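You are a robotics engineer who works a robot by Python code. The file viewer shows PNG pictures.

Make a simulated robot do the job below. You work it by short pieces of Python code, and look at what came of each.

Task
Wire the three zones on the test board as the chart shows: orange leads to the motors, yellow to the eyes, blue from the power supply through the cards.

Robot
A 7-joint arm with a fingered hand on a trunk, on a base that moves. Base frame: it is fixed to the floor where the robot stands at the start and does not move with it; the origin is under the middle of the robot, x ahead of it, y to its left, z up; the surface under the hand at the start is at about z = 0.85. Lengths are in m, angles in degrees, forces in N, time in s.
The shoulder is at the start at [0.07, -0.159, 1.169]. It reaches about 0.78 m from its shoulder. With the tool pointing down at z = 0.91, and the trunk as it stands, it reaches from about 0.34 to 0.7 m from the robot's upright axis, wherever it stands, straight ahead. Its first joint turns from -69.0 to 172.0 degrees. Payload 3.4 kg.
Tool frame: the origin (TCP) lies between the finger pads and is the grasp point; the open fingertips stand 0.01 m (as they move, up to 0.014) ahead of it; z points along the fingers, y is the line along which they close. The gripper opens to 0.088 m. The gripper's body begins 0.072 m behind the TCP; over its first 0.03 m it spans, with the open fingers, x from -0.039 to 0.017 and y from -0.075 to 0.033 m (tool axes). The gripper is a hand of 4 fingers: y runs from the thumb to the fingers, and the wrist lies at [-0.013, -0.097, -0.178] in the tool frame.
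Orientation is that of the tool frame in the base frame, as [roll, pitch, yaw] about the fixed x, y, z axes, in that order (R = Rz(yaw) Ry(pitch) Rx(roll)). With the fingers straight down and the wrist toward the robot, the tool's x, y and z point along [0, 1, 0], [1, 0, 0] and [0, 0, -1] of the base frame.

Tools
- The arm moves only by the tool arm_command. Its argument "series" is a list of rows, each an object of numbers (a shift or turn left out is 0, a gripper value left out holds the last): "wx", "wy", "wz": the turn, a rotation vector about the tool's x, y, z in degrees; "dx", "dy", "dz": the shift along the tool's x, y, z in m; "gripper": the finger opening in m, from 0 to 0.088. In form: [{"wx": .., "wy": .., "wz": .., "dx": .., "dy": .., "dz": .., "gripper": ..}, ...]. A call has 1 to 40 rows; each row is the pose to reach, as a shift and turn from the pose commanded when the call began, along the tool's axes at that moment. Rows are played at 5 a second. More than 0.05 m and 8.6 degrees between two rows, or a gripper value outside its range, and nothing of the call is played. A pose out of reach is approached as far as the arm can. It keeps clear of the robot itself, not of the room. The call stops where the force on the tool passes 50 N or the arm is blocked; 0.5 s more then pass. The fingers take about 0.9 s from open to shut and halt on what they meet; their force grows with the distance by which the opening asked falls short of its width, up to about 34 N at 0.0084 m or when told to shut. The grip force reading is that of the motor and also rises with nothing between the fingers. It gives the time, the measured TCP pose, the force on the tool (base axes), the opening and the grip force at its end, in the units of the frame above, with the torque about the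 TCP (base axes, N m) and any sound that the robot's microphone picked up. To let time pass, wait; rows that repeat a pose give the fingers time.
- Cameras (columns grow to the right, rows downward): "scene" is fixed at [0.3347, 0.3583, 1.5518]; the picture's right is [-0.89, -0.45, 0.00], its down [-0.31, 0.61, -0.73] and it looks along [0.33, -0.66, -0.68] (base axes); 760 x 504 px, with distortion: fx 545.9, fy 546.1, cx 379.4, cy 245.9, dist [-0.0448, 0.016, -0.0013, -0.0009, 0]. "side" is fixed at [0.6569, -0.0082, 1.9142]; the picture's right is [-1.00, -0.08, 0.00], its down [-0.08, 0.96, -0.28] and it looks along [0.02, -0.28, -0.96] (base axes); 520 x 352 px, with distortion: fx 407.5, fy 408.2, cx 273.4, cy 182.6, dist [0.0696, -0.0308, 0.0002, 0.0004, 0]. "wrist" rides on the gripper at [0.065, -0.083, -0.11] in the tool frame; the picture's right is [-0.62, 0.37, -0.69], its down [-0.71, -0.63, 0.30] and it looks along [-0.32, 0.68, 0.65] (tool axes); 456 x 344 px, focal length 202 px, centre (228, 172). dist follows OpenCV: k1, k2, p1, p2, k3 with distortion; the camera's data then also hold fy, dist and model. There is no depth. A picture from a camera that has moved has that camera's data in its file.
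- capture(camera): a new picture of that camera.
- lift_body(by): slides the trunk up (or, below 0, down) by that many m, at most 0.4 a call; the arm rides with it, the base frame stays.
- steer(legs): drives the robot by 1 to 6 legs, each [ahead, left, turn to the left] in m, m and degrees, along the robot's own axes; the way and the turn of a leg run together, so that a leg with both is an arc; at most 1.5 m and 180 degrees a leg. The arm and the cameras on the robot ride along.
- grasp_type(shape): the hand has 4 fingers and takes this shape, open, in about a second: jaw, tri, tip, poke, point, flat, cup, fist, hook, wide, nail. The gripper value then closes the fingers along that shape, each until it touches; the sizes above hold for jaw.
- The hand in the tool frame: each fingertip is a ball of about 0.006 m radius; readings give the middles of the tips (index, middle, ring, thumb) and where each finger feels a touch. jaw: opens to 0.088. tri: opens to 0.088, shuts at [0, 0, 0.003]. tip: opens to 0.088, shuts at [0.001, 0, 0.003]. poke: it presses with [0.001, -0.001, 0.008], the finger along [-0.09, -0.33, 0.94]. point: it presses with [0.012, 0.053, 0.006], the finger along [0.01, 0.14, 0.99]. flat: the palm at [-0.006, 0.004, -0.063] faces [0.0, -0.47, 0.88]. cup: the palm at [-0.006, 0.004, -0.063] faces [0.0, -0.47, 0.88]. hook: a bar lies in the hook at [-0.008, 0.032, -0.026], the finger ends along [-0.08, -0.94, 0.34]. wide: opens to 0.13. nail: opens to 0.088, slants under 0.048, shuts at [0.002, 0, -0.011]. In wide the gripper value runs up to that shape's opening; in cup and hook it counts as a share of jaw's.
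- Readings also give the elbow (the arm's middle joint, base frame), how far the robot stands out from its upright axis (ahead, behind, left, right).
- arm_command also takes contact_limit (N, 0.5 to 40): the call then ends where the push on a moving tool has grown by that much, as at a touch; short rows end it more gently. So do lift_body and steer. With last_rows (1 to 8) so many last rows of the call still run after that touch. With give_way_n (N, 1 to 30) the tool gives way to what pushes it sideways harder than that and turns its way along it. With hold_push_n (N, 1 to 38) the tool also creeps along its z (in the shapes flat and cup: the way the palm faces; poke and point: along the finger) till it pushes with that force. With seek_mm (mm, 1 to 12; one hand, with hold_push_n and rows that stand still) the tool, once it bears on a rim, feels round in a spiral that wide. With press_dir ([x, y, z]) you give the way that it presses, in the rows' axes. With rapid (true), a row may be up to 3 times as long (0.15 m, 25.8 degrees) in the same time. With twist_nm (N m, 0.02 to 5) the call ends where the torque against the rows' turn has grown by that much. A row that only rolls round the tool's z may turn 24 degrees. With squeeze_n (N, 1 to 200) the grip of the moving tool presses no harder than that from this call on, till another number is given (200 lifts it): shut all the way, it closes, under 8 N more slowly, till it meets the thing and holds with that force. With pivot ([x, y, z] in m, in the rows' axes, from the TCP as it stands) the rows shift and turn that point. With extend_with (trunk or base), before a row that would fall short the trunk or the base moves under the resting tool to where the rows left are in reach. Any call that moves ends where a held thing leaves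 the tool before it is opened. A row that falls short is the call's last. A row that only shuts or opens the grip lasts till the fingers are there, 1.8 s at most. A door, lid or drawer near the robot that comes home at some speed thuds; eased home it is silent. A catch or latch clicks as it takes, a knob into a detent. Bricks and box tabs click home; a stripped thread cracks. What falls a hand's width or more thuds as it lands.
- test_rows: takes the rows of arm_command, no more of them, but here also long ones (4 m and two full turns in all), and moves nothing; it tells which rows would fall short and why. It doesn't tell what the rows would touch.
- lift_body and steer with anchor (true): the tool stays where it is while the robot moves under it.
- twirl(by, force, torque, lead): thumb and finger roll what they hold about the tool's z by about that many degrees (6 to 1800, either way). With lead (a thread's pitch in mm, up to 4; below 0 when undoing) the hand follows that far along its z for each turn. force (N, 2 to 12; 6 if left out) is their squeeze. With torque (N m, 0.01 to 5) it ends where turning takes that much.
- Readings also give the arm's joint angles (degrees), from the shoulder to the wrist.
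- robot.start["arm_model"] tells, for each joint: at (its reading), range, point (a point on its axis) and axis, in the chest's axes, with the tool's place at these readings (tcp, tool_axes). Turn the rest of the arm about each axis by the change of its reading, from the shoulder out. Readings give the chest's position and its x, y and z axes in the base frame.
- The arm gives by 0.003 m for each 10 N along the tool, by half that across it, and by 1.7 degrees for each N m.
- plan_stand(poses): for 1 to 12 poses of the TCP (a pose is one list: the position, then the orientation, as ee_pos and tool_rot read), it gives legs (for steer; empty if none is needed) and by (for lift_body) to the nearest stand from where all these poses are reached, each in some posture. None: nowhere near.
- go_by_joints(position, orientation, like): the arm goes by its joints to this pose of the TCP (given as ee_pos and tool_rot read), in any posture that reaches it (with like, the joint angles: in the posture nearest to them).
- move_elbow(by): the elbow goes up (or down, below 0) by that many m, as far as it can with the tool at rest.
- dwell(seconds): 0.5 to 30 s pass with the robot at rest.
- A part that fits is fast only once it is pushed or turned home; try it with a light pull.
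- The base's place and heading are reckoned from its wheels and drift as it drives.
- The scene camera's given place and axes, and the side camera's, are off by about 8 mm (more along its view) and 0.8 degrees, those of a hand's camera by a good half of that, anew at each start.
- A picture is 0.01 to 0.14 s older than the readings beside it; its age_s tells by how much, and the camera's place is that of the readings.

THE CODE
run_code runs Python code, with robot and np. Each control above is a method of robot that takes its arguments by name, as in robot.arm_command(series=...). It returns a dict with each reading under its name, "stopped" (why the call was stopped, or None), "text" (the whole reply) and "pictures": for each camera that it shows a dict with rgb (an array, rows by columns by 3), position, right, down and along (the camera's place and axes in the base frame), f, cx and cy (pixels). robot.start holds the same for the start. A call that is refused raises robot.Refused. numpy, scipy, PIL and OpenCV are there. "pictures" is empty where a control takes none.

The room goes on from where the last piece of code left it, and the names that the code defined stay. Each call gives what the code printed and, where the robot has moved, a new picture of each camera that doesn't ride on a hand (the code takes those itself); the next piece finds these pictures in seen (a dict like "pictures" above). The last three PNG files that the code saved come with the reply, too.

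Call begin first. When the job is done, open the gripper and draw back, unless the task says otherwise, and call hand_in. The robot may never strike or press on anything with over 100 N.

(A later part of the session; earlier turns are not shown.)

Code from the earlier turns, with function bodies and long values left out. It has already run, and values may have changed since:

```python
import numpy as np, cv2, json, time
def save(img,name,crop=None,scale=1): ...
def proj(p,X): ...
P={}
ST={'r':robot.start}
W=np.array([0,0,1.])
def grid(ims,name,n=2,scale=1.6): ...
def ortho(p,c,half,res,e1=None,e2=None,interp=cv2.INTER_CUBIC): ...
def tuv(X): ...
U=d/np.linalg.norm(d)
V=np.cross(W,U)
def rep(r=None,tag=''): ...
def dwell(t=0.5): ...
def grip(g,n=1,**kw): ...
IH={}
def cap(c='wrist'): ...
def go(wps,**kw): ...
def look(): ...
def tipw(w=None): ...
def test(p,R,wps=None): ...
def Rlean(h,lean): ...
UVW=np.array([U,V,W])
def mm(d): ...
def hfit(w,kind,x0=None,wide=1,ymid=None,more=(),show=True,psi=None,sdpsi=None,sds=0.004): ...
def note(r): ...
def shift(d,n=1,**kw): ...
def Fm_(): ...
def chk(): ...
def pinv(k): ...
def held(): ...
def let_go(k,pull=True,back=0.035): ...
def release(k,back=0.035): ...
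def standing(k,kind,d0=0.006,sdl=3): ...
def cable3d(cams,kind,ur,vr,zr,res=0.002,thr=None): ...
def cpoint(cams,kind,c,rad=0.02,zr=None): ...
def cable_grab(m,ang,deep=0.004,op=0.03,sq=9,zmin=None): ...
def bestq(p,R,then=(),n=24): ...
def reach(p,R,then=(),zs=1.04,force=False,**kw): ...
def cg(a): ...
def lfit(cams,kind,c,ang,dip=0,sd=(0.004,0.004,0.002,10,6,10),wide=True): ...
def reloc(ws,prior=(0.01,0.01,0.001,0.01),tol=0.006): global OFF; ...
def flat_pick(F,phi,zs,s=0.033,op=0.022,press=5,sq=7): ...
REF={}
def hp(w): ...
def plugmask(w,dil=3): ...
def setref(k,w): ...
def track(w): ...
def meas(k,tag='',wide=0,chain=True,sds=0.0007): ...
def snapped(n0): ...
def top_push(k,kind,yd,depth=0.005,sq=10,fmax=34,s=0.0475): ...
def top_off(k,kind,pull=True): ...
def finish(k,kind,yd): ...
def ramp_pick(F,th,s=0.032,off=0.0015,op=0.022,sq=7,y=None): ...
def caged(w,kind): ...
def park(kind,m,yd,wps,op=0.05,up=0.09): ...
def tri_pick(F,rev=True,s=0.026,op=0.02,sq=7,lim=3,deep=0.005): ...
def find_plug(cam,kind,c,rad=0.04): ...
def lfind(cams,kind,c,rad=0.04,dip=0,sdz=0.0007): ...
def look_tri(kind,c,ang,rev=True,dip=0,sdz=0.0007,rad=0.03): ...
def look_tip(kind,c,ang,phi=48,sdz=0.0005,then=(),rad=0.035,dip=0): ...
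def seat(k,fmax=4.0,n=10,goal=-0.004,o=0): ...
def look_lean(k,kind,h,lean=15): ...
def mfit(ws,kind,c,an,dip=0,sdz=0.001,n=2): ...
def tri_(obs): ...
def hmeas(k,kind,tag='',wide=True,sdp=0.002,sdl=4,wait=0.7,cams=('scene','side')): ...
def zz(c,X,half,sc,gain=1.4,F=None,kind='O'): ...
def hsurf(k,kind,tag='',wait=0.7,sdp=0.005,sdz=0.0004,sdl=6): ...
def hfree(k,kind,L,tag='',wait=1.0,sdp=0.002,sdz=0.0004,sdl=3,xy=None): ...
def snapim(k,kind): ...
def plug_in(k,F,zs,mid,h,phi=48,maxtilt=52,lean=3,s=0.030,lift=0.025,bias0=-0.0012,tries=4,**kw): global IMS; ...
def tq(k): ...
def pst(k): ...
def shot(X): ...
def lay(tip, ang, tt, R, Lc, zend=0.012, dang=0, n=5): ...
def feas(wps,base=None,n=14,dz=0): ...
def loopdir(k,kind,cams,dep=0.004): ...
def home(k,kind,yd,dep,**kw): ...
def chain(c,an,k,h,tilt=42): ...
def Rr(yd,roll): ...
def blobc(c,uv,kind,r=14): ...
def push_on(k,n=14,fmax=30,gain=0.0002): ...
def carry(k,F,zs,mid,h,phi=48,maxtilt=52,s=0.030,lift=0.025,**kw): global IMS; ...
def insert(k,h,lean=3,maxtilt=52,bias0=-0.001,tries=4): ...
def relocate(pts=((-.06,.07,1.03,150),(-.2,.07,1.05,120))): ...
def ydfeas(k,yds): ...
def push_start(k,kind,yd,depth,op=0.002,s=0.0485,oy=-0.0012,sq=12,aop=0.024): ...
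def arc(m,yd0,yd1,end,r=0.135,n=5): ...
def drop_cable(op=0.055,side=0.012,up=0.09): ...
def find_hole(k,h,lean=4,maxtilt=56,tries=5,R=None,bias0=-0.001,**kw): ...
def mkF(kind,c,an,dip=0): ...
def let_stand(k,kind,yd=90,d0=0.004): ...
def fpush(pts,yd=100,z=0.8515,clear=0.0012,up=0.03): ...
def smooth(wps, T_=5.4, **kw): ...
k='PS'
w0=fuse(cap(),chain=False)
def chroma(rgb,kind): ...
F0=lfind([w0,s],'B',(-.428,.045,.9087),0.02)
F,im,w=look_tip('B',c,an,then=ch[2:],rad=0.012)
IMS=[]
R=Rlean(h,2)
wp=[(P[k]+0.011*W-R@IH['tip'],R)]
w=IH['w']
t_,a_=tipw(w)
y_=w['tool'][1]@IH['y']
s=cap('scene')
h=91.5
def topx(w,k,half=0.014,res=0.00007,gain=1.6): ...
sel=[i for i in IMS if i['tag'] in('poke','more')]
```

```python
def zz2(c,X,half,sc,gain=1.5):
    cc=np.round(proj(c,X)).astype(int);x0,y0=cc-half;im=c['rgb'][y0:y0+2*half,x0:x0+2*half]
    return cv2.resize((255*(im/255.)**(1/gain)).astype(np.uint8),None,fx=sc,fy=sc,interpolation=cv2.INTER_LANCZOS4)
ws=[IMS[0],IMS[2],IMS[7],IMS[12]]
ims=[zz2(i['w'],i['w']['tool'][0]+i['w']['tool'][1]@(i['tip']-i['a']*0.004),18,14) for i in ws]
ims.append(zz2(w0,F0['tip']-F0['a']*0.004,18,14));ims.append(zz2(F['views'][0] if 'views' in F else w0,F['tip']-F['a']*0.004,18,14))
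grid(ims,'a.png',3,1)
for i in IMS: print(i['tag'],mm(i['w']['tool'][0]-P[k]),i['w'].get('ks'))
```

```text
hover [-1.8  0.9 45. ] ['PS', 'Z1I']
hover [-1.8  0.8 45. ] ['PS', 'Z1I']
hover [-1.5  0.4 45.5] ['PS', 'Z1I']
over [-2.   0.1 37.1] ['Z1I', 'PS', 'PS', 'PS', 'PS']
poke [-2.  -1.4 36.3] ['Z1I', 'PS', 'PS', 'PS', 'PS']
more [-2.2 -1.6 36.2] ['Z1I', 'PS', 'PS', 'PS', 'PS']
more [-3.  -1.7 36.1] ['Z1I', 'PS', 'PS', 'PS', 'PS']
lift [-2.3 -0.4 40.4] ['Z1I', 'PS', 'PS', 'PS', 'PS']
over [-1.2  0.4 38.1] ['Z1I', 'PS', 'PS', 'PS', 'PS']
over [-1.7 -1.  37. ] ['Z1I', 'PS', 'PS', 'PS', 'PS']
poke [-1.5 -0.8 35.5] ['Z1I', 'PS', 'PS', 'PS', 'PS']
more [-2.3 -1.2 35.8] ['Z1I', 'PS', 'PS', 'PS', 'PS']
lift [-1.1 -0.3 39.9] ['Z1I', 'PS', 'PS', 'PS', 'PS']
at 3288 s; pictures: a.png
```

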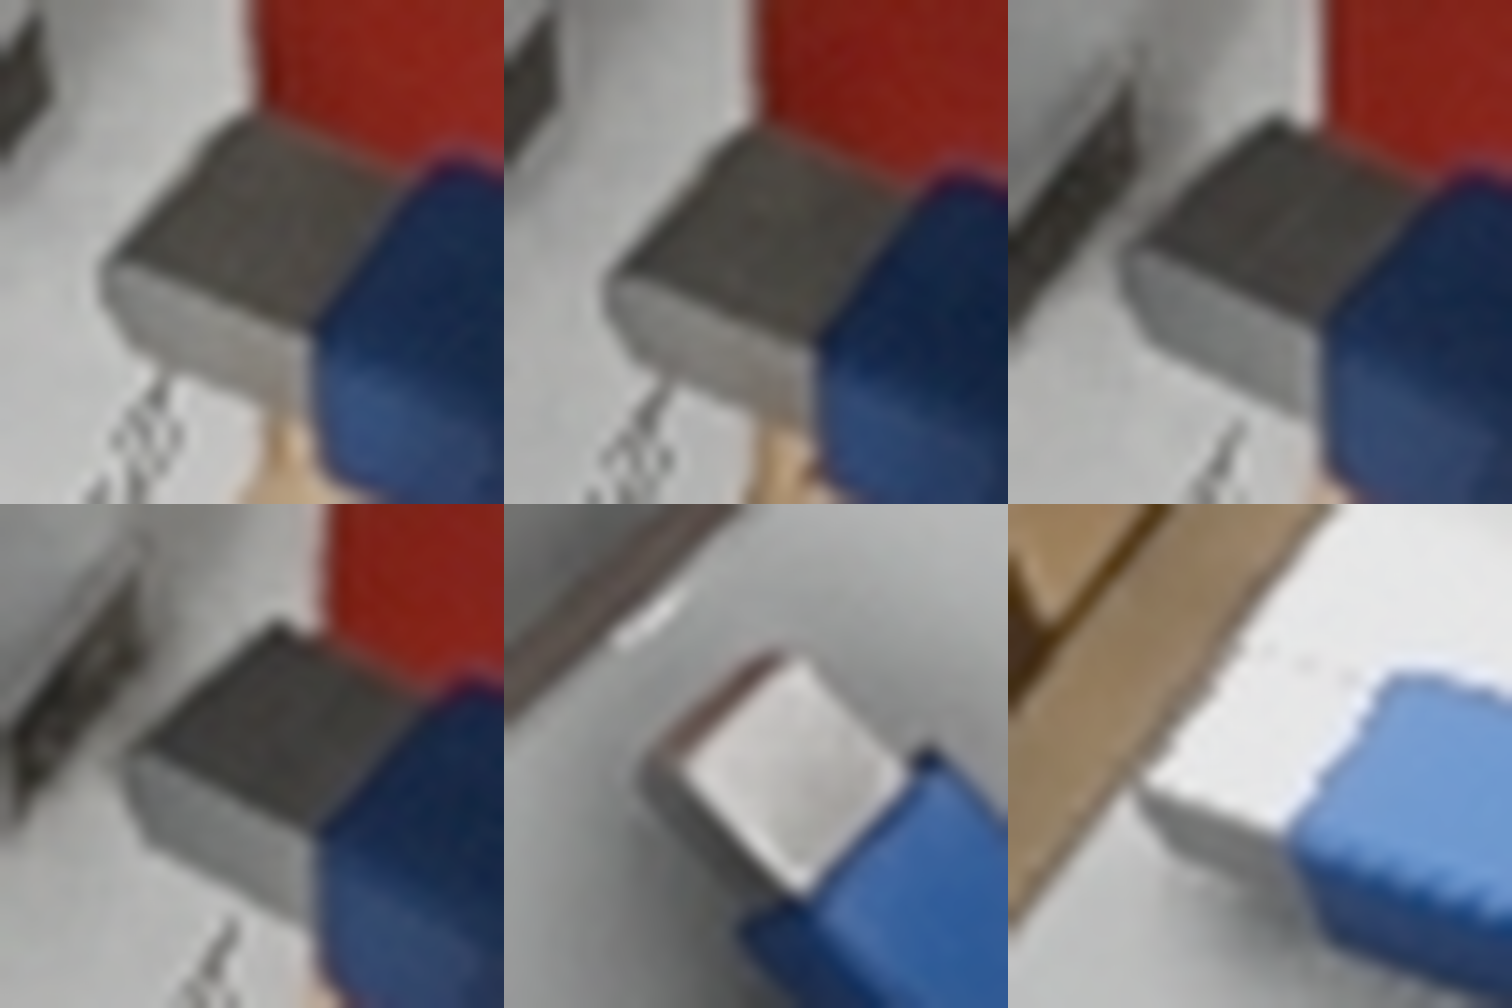

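```python
VW=[]
def step_view(d,tag=''):
    if np.linalg.norm(d)>0: shift(d,1)
    e=meas(k,tag,1,sds=0.0015);w=IH['w'];s=cap('scene');t_,a_=tipw(w);y_=w['tool'][1]@IH['y'];Fq=dict(tip=t_,a=a_,y=y_)
    VW.append(np.vstack([cv2.resize(zz2(w,P[k]+0.004*W,22,8,1.8),(352,352)),cv2.resize(topx(w,k),(352,352)),cv2.resize(zz2(s,P[k]+0.004*W,11,16,1.3),(352,352))]));return e
step_view(0*W,'now')
for i in range(3):
    e=step_view(-0.002*W,'dn')
    if Fm_()[2]>1.2: break
grid(VW,'a.png',len(VW),1)
```

```text
now   tip [ 1.3 -3.2  7.3] lean [-0.  7.] h [30.6  1.9 58.6 -0.9 -8. ] sc97 F [-0.2 -0.  -0.2] gf 5.7 2 ncc0.00
 dn    tip [ 1.6 -2.6  7. ] lean [-0.  7.] h [30.5  1.9 58.4 -0.9 -8.9] sc93 F [ 0.1 -0.1 -0.2] gf 5.1 1 ncc0.00
 dn    tip [1.1 0.  4.2] lean [-0.  3.] h [30.1  1.4 54.2 -1.  -6.2] sc98 F [-0.   0.1 -0.2] gf 5.2 1 ncc0.00
 dn    tip [0.9 0.2 0.2] lean [-0.  1.] h [32.5  1.5 52.6 -1.1 -2.9] sc112 F [-0.5  0.3  0.7] gf 5.4 1 ncc0.00
at 3291 s; pictures: scene, side, a.png
```

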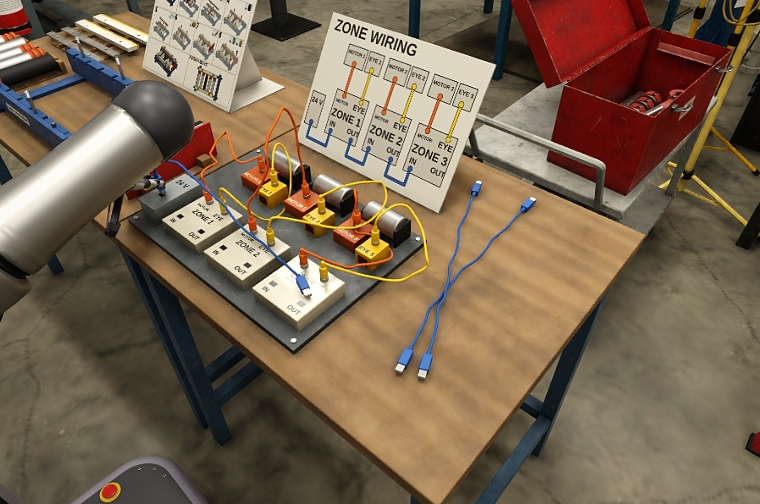

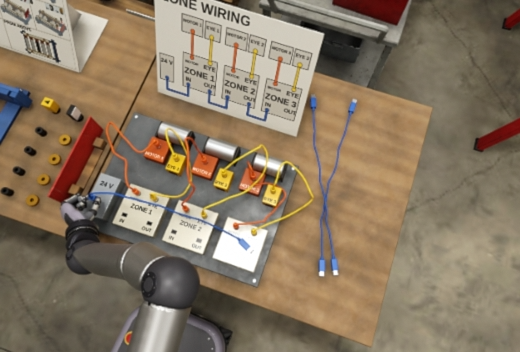

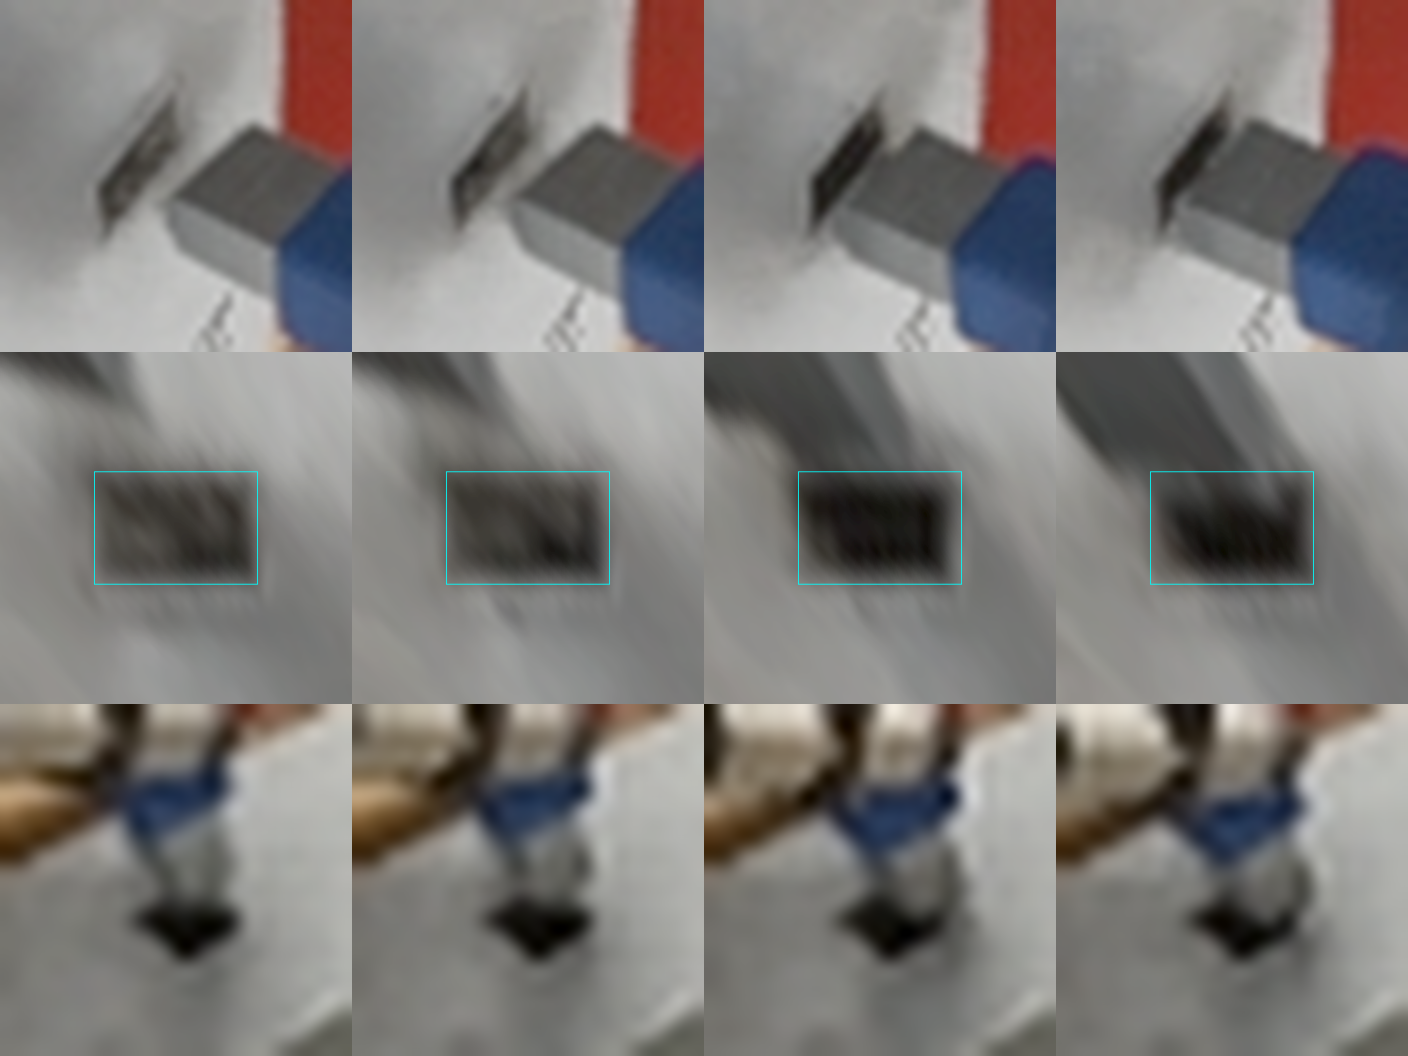

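```python
VW=[]
shift(0.002*W,1);step_view(-0.0042*V,'fwd')
for i in range(3):
    e=step_view(-0.002*W,'dn')
    if Fm_()[2]>1.5: break
grid(VW,'a.png',len(VW),1)
```

```text
fwd   tip [ 0.9 -3.5  4.3] lean [0. 0.] h [30.   1.2 51.5 -1.  -5.2] sc110 F [-0.2 -0.3 -0. ] gf 4.8 1 ncc0.00
 dn    tip [ 1.  -5.8  2.3] lean [-0.  3.] h [30.1  1.8 54.5 -1.  -9.8] sc100 F [0.7 0.1 0.7] gf 5.5 1 ncc0.00
 dn    tip [ 0.7 -5.9  2.6] lean [0. 4.] h [29.3  1.4 55.5 -1.  -8.5] sc100 F [ 0.9 -0.2  4. ] gf 11.9 1 ncc0.00
at 3296 s; pictures: scene, side, a.png
```

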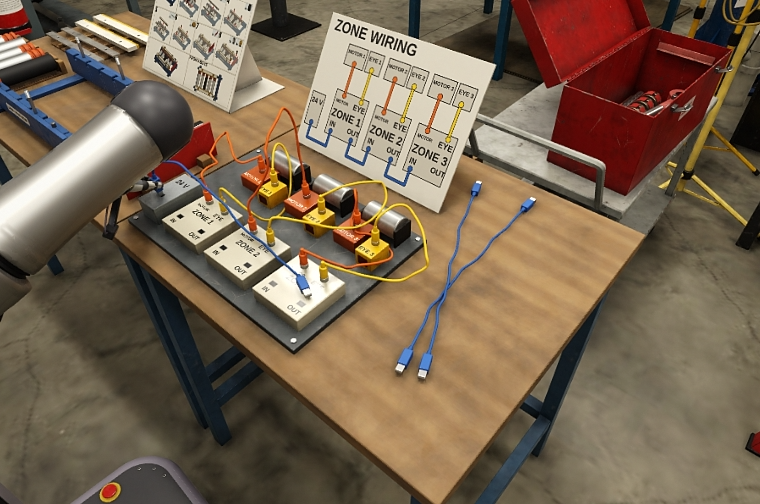

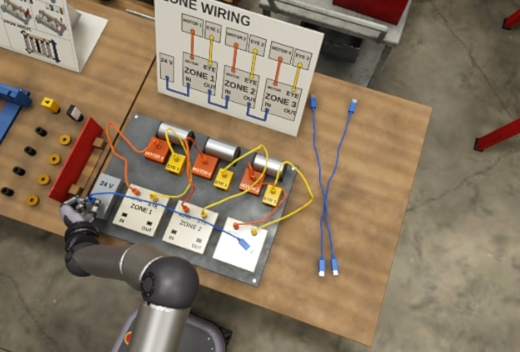

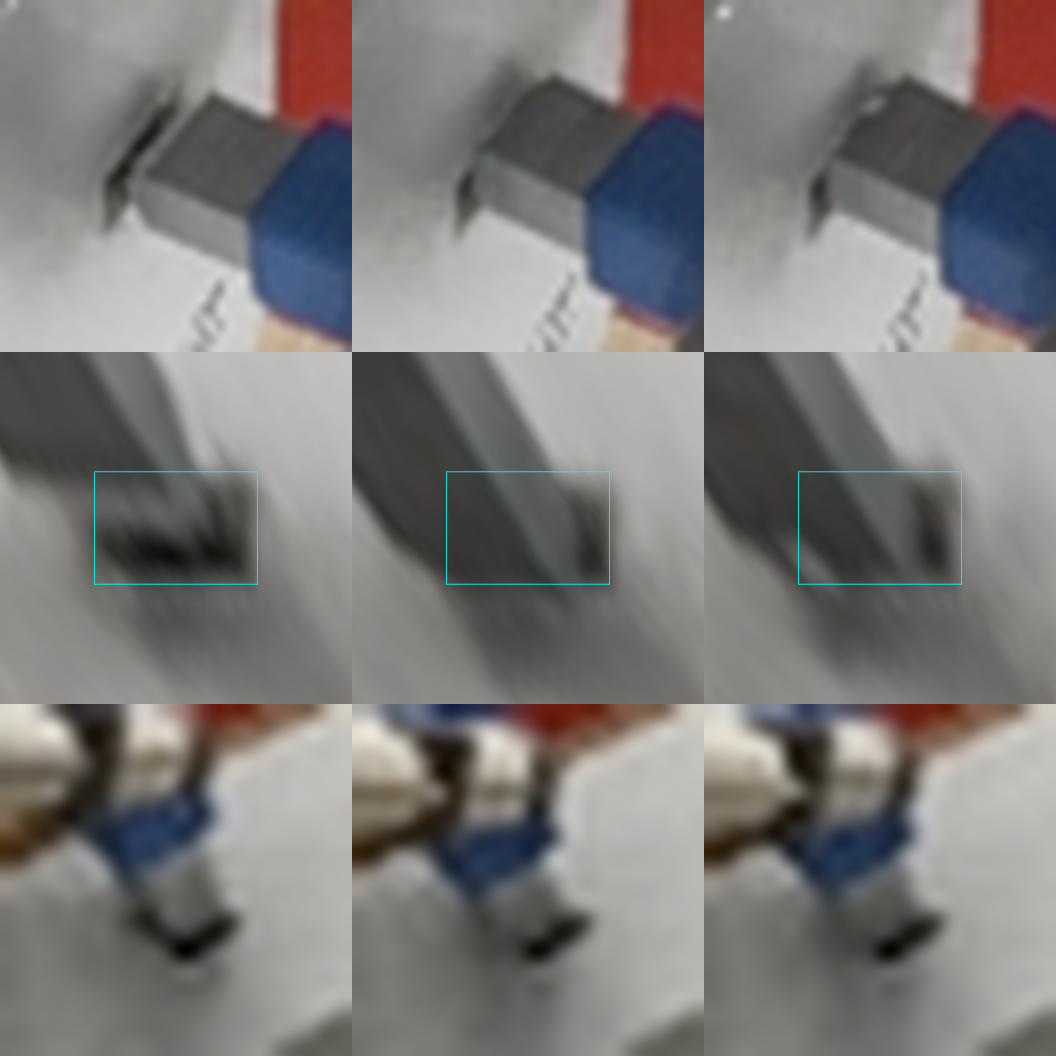

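```python
VW=[]
shift(0.0045*W,2);step_view(0.0022*V+0.0013*U,'adj')
for i in range(4):
    e=step_view(-0.0016*W,'dn')
    if Fm_()[2]>1.5: break
grid(VW,'a.png',len(VW),0.9)
```

```text
adj   tip [ 2.7 -4.7  6.4] lean [-0.  5.] h [29.6  2.4 56.4 -0.9 -5.6] sc106 F [ 0.1  0.  -0.5] gf 5.4 1 ncc0.00
 dn    tip [ 2.4 -4.3  4.8] lean [-0.  4.] h [29.6  2.6 55.4 -0.9 -7.2] sc98 F [-0.  -0.1 -0.1] gf 5.3 1 ncc0.00
 dn    tip [ 2.3 -5.5  1.9] lean [-0.  4.] h [30.5  2.6 55.8 -1.1 -5.7] sc99 F [-0.1  0.4  0.9] gf 5.6 1 ncc0.00
 dn    tip [-0.6  3.5 -0.5] lean [  0. -11.] h [31.   2.  40.  -1.1 -5.5] sc40 F [-1.3 -0.5  3.4] gf 12.0 1 ncc0.00
at 3302 s; pictures: scene, side, a.png
```

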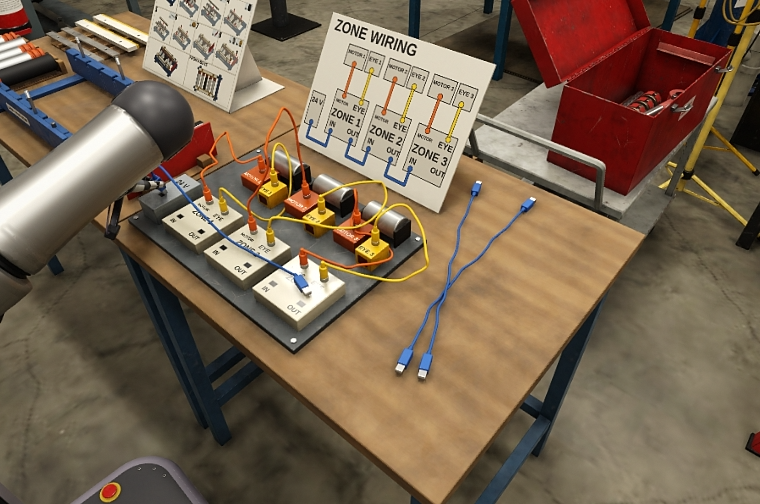

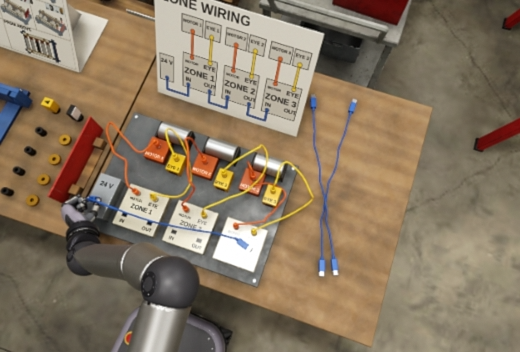

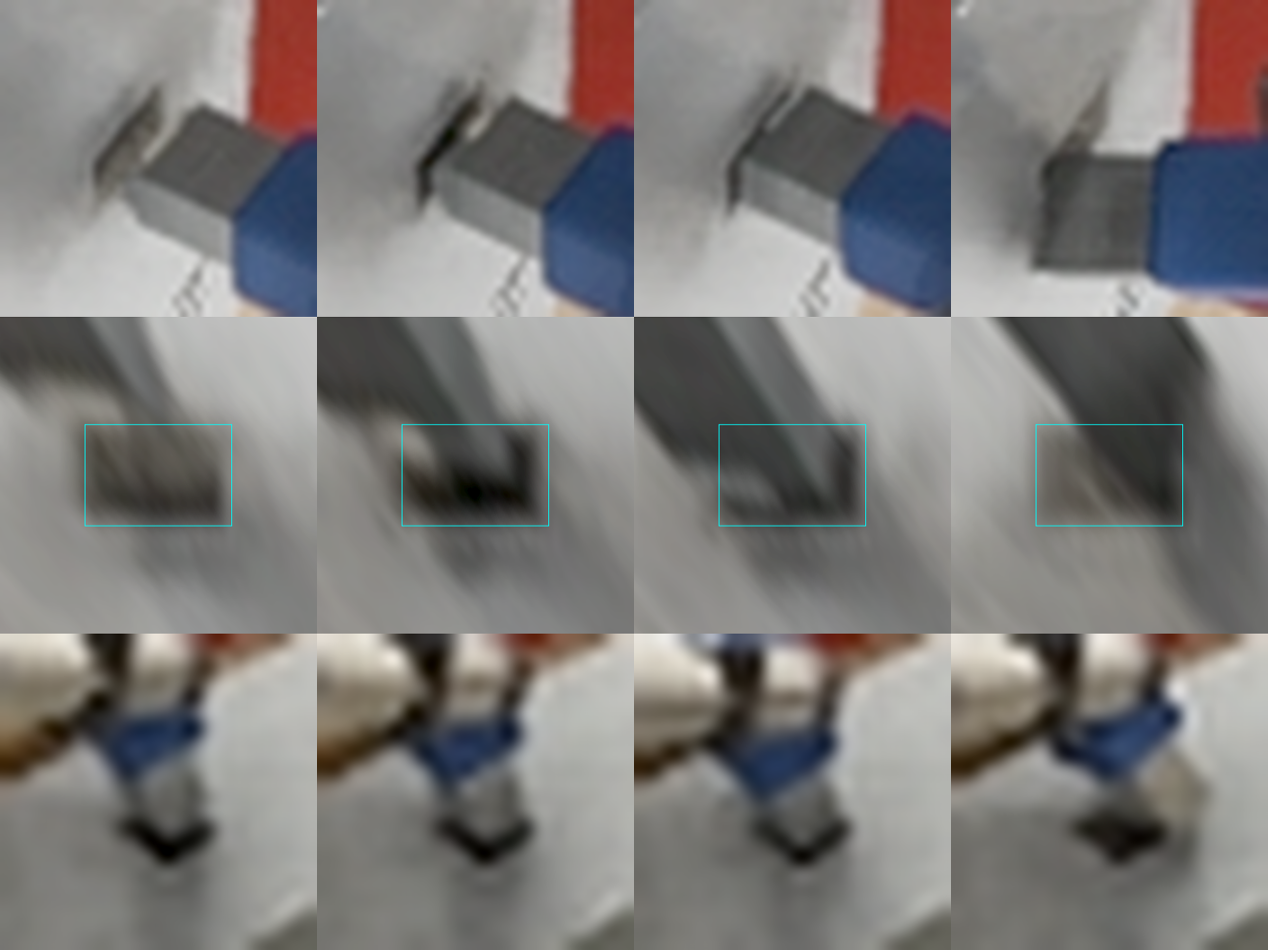

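```python
note(dwell(0.5));rep();print(ST['r']['fingertips'],held());w=cap();s=cap('scene');sd=cap('side')
grid([zz(w,P[k]+0.025*W,60,6,1.8),zz(s,P[k]+0.025*W,36,10)],'a.png',2,1);save(zz(sd,P[k]+0.025*W,30,12),'b.png')
```

```text
t 3303.2 uvz [-0.4363  0.0505  0.9354] Fuvw [-0.6 -0.1 -0.5] w 0.0061 gf 5.5 q [ 108    0   54  111   10   45 -125]   {'mean force': [0.15, 0.26, -0.46], 'touch': [[0.0011, 0.0057, 0.0038], None, None, [-0.0021, -0.0091, 0.0026]]}
[[0.0008, 0.0092, 0.0039], [-0.0071, -0.002, -0.0493], [-0.0223, -0.0036, -0.0553], [-0.0025, -0.0149, 0.0033]] True
at 3303 s; pictures: scene, side, a.png, b.png
```

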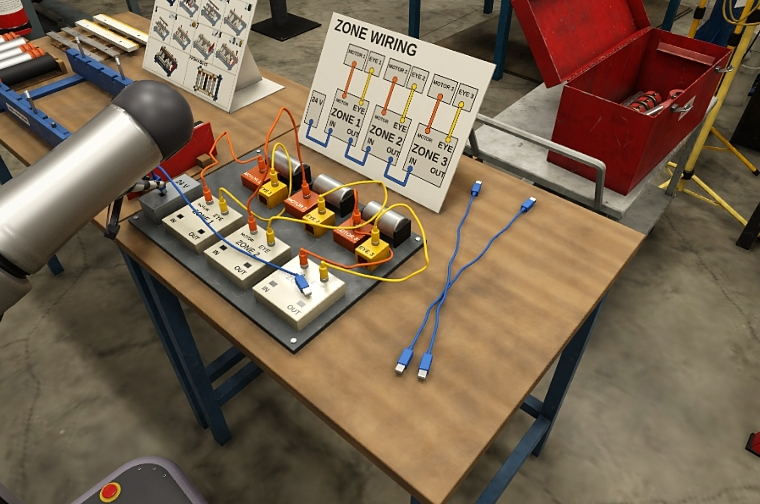

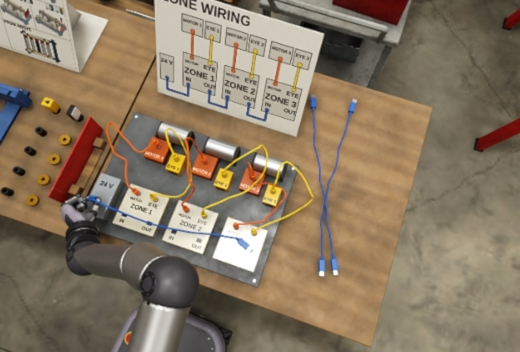

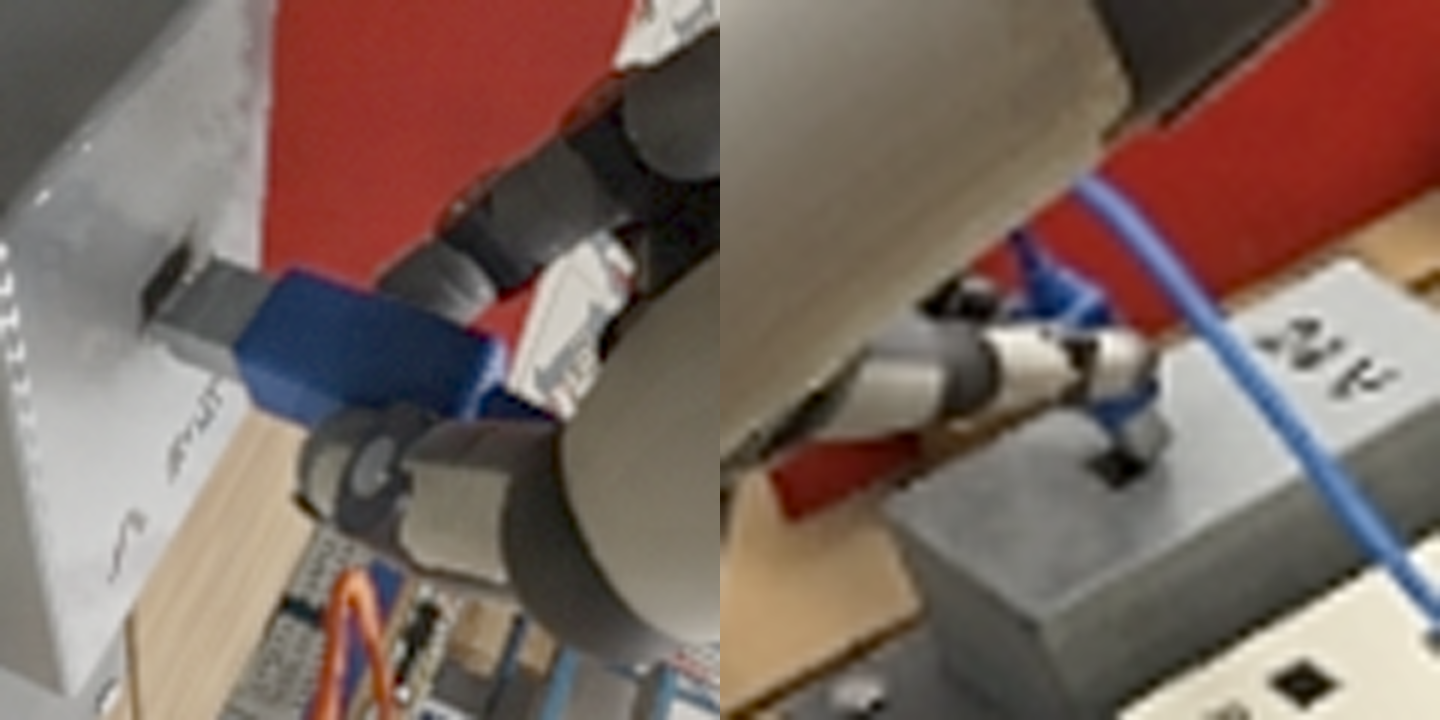

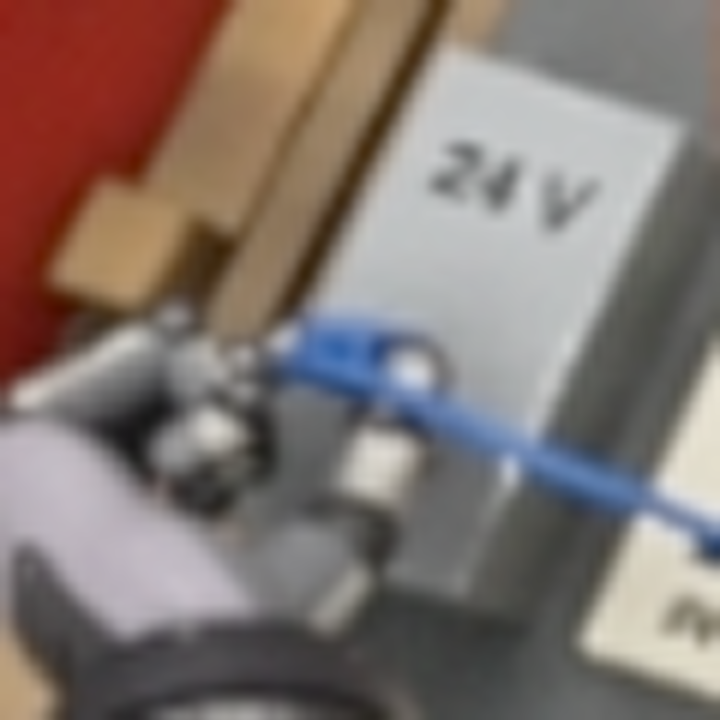

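```python
shift(0.007*W,2);note(dwell(0.5));IH['h'][2]=52;IH['h'][5]=0;IH['sdpsi']=2.5
e=meas(k,'lift',1,False,0.003);print(ST['r']['fingertips'][0],ST['r']['fingertips'][3])
r=grip(0.0,3,squeeze_n=20);rep(r)
for i in range(3): e=meas(k,'sq20',1,False,0.003)
print(ST['r']['fingertips'][0],ST['r']['fingertips'][3],ST['r']['touch'])
w=IH['w'];t_,a_=tipw(w);y_=w['tool'][1]@IH['y'];print('plug yaw',np.degrees(np.arctan2(y_@V,y_@U)))
grid([zz(w,P[k]+0.02*W,45,8,1.8,F=dict(tip=t_,a=a_,y=y_),kind='B'),zz(w,P[k]+0.02*W,45,8,1.8)],'a.png',2,1)
```

```text
lift  tip [ 1.2  4.2 11.1] lean [  1. -10.] h [26.1  0.7 40.8 -0.2  7.3] sc107 F [ 0.3 -0.  -0.1] gf 5.6 2 ncc0.00
[0.0008, 0.0092, 0.0039] [-0.0024, -0.014, 0.0027]
 t 3306.2 uvz [-0.4367  0.0519  0.9413] Fuvw [-0.  -0.4 -1.3] w 0.0055 gf 8.7 q [ 109    0   54  112   11   45 -125]   {'mean force': [-0.26, 0.06, -0.22], 'touch': [[-0.0007, 0.0059, 0.0042], None, None, [-0.0032, -0.0097, 0.0019]]}
 sq20  tip [ 1.4  5.4 11.2] lean [ -0. -12.] h [26.2  0.1 39.5 -1.5  7.5] sc105 F [-0.3  0.1  0.1] gf 8.9 2 ncc0.00
 sq20  tip [ 1.3  5.5 11.1] lean [ -0. -12.] h [26.3 -0.1 39.6 -1.6  7.1] sc109 F [ 0.1 -0.3 -0.1] gf 8.8 2 ncc0.00
 sq20  tip [ 1.3  5.6 11.1] lean [ -0. -12.] h [26.3 -0.1 39.5 -1.5  7. ] sc105 F [ 0.4 -0.3 -0.1] gf 9.0 2 ncc0.00
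[0.0008, 0.0092, 0.0039] [-0.0026, -0.0131, 0.0032] [[-0.0001, 0.0057, 0.0039], None, None, [-0.0028, -0.009, 0.002]]
plug yaw -171.34485726660756
at 3308 s; pictures: scene, side, a.png
```

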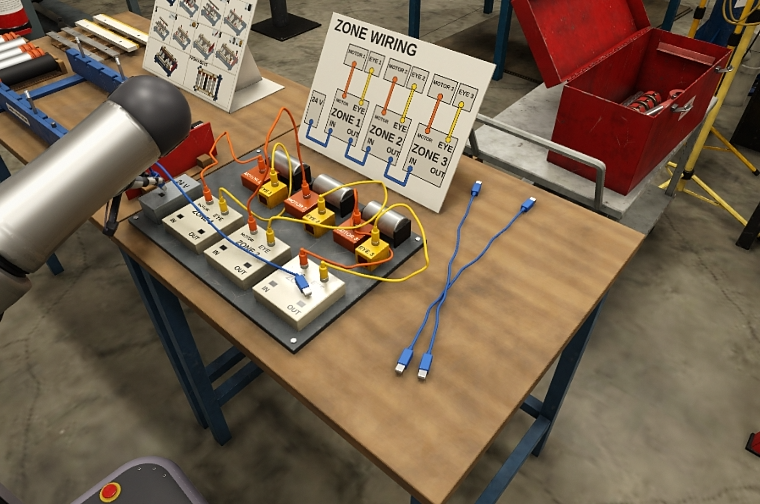

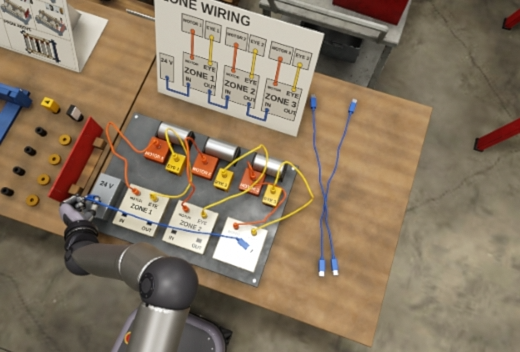

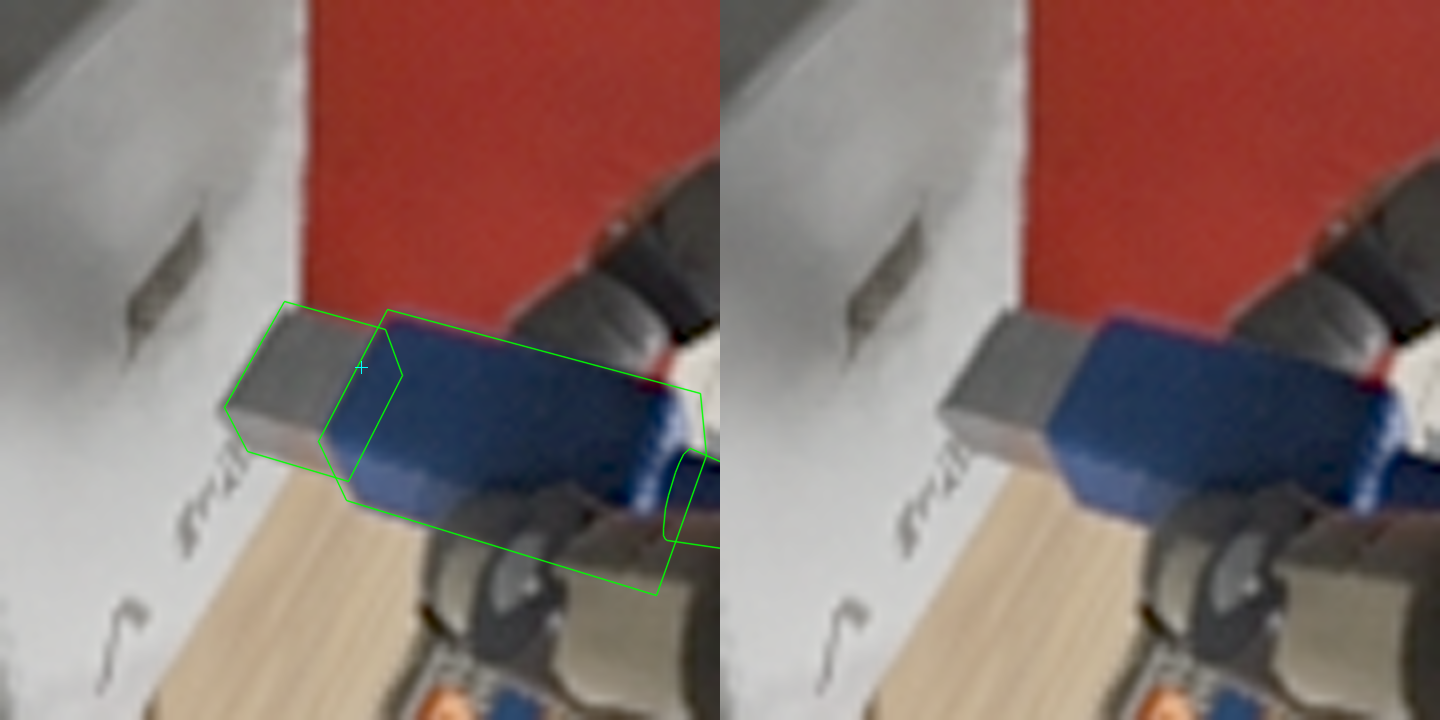

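```python
s=cap('scene');sd=cap('side');x0=IH['h'].copy();out=[]
for ps in (-10,-5,0,5,10):
    IH['h']=x0.copy();d=hfit(w,'B',wide=1,psi=ps,sdpsi=3,show=True);out.append(d)
d=max(out,key=lambda t:t['sc']);IH.update(d);t_,a_=tipw(w);y_=w['tool'][1]@IH['y'];Fq=dict(tip=t_,a=a_,y=y_)
print(mm(t_-P[k]),np.round(-np.degrees(UVW[:2]@a_),1),'yaw',np.degrees(np.arctan2(y_@V,y_@U)))
grid([zz(w,P[k]+0.025*W,45,6,1.8,F=Fq,kind='B'),zz(s,P[k]+0.025*W,27,10,F=Fq,kind='B'),zz(sd,P[k]+0.025*W,18,15,F=Fq,kind='B')],'a.png',3,.95)
```

```text
hand [25.9 -0.1 44.9 -5.4  0.1  7.6] sc 98
hand [26.2 -0.2 41.3 -2.7  0.1  7.1] sc 104
hand [26.3 -0.1 39.3 -1.3  0.   6.9] sc 105
hand [26.6 -0.1 37.1  0.2 -0.   7.2] sc 100
hand [27.1 -0.1 30.3  4.6 -0.1  6. ] sc 83
[ 1.2  5.7 11.1] [  0.  -11.9] yaw -171.52472770640307
at 3308 s; pictures: a.png
```

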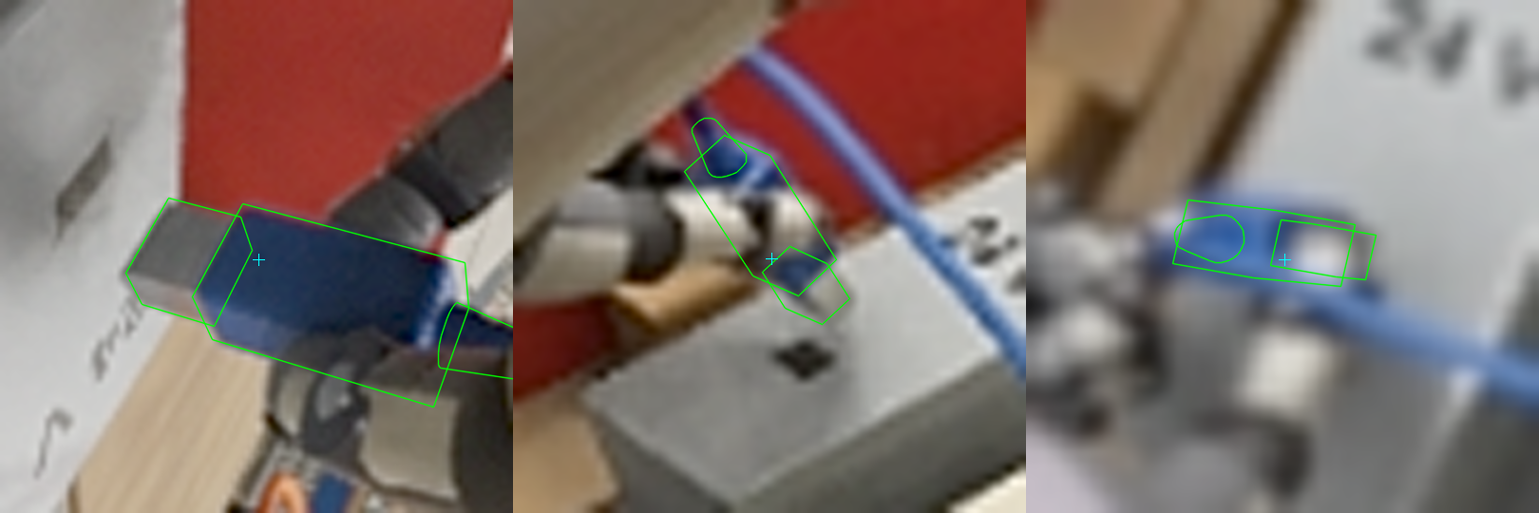

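```python
IH['psi0']=-1.3;IH['sdpsi']=1.5
def pyaw():
    y_=IH['w']['tool'][1]@IH['y'];return (np.degrees(np.arctan2(y_@V,y_@U))+90)%180-90
def square(k,dz,lean=0,dyaw=0):
    y=IH['y'];R=Rlean(90,lean);yw=R@y;hh=90-((np.degrees(np.arctan2(yw@V,yw@U))+90)%180-90)+dyaw;R=Rlean(hh,lean)
    go([(P[k]+dz*W-R@IH['tip'],R)],quiet=True,step=0.008,astep=4);return hh
print(square(k,0.011));VW=[];e=step_view(0*W,'hover');print('yaw',pyaw())
e=step_view(0.0055*W-e,'over');print('yaw',pyaw())
grid(VW,'a.png',len(VW),0.9)
```

```text
83.13004725619385
 hover tip [ 0.   1.5 11.4] lean [-2. -2.] h [26.4 -0.6 37.  -2.6  8.9] sc111 F [ 0.1 -0.2 -0.2] gf 9.2 1 ncc0.00
yaw 1.8854891050013407
 over  tip [0.5 2.5 5. ] lean [-1. -5.] h [27.7 -1.  34.3 -2.  10.2] sc116 F [-0.   0.3 -0.1] gf 8.6 1 ncc0.00
yaw 3.2427821852784007
at 3311 s; pictures: scene, side, a.png
```

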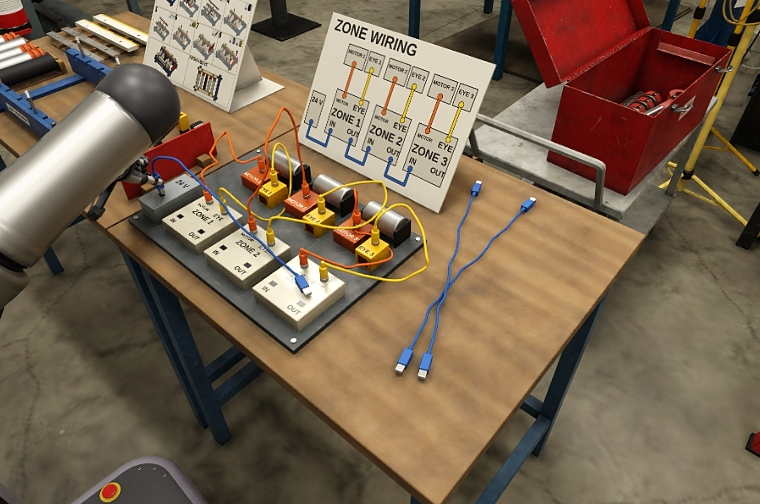

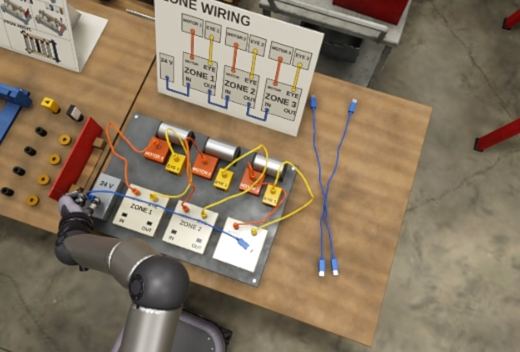

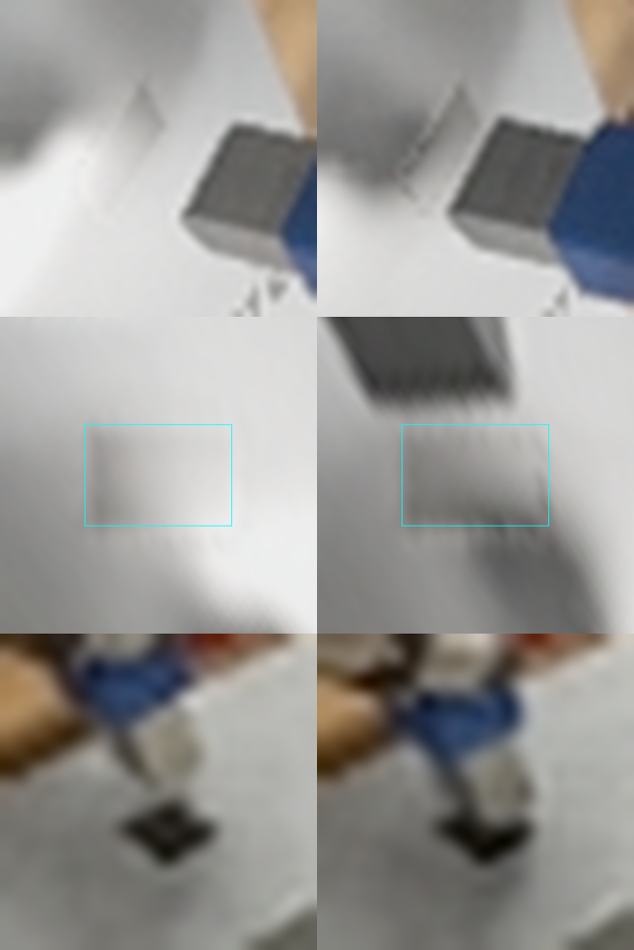

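```python
VW=[]
e=step_view(-0.0032*V-0.0003*U-0.0012*W,'adj')
for i in range(3):
    e=step_view(-0.0016*W-(e*[1,1,0]*0.5 if e[2]>0.0025 else 0),'dn');print('   yaw %.1f'%pyaw())
    if Fm_()[2]>1.5: break
grid(VW,'a.png',len(VW),0.9)
```

```text
adj   tip [-0.4 -2.8  3.4] lean [-0. -3.] h [27.3 -0.4 36.3 -1.4 14. ] sc103 F [ 0.   0.1 -0.3] gf 8.7 1 ncc0.00
 dn    tip [ 0.9 -2.3  2.2] lean [-1. -2.] h [27.  -0.1 36.9 -1.9 15.5] sc105 F [ 0.2 -0.1  0. ] gf 9.2 1 ncc0.00
   yaw 8.5
 dn    tip [ 0.4 -2.3  0.9] lean [-1. -3.] h [26.9 -0.1 36.6 -1.7 15.3] sc111 F [-0.3  0.4 -0.1] gf 9.0 1 ncc0.00
   yaw 8.2
 dn    tip [-0.3 -0.1  0.3] lean [-1. -7.] h [26.5 -0.8 32.8 -1.1 11.6] sc112 F [0.3 0.2 0.4] gf 8.8 1 ncc0.00
   yaw 4.5
at 3315 s; pictures: scene, side, a.png
```

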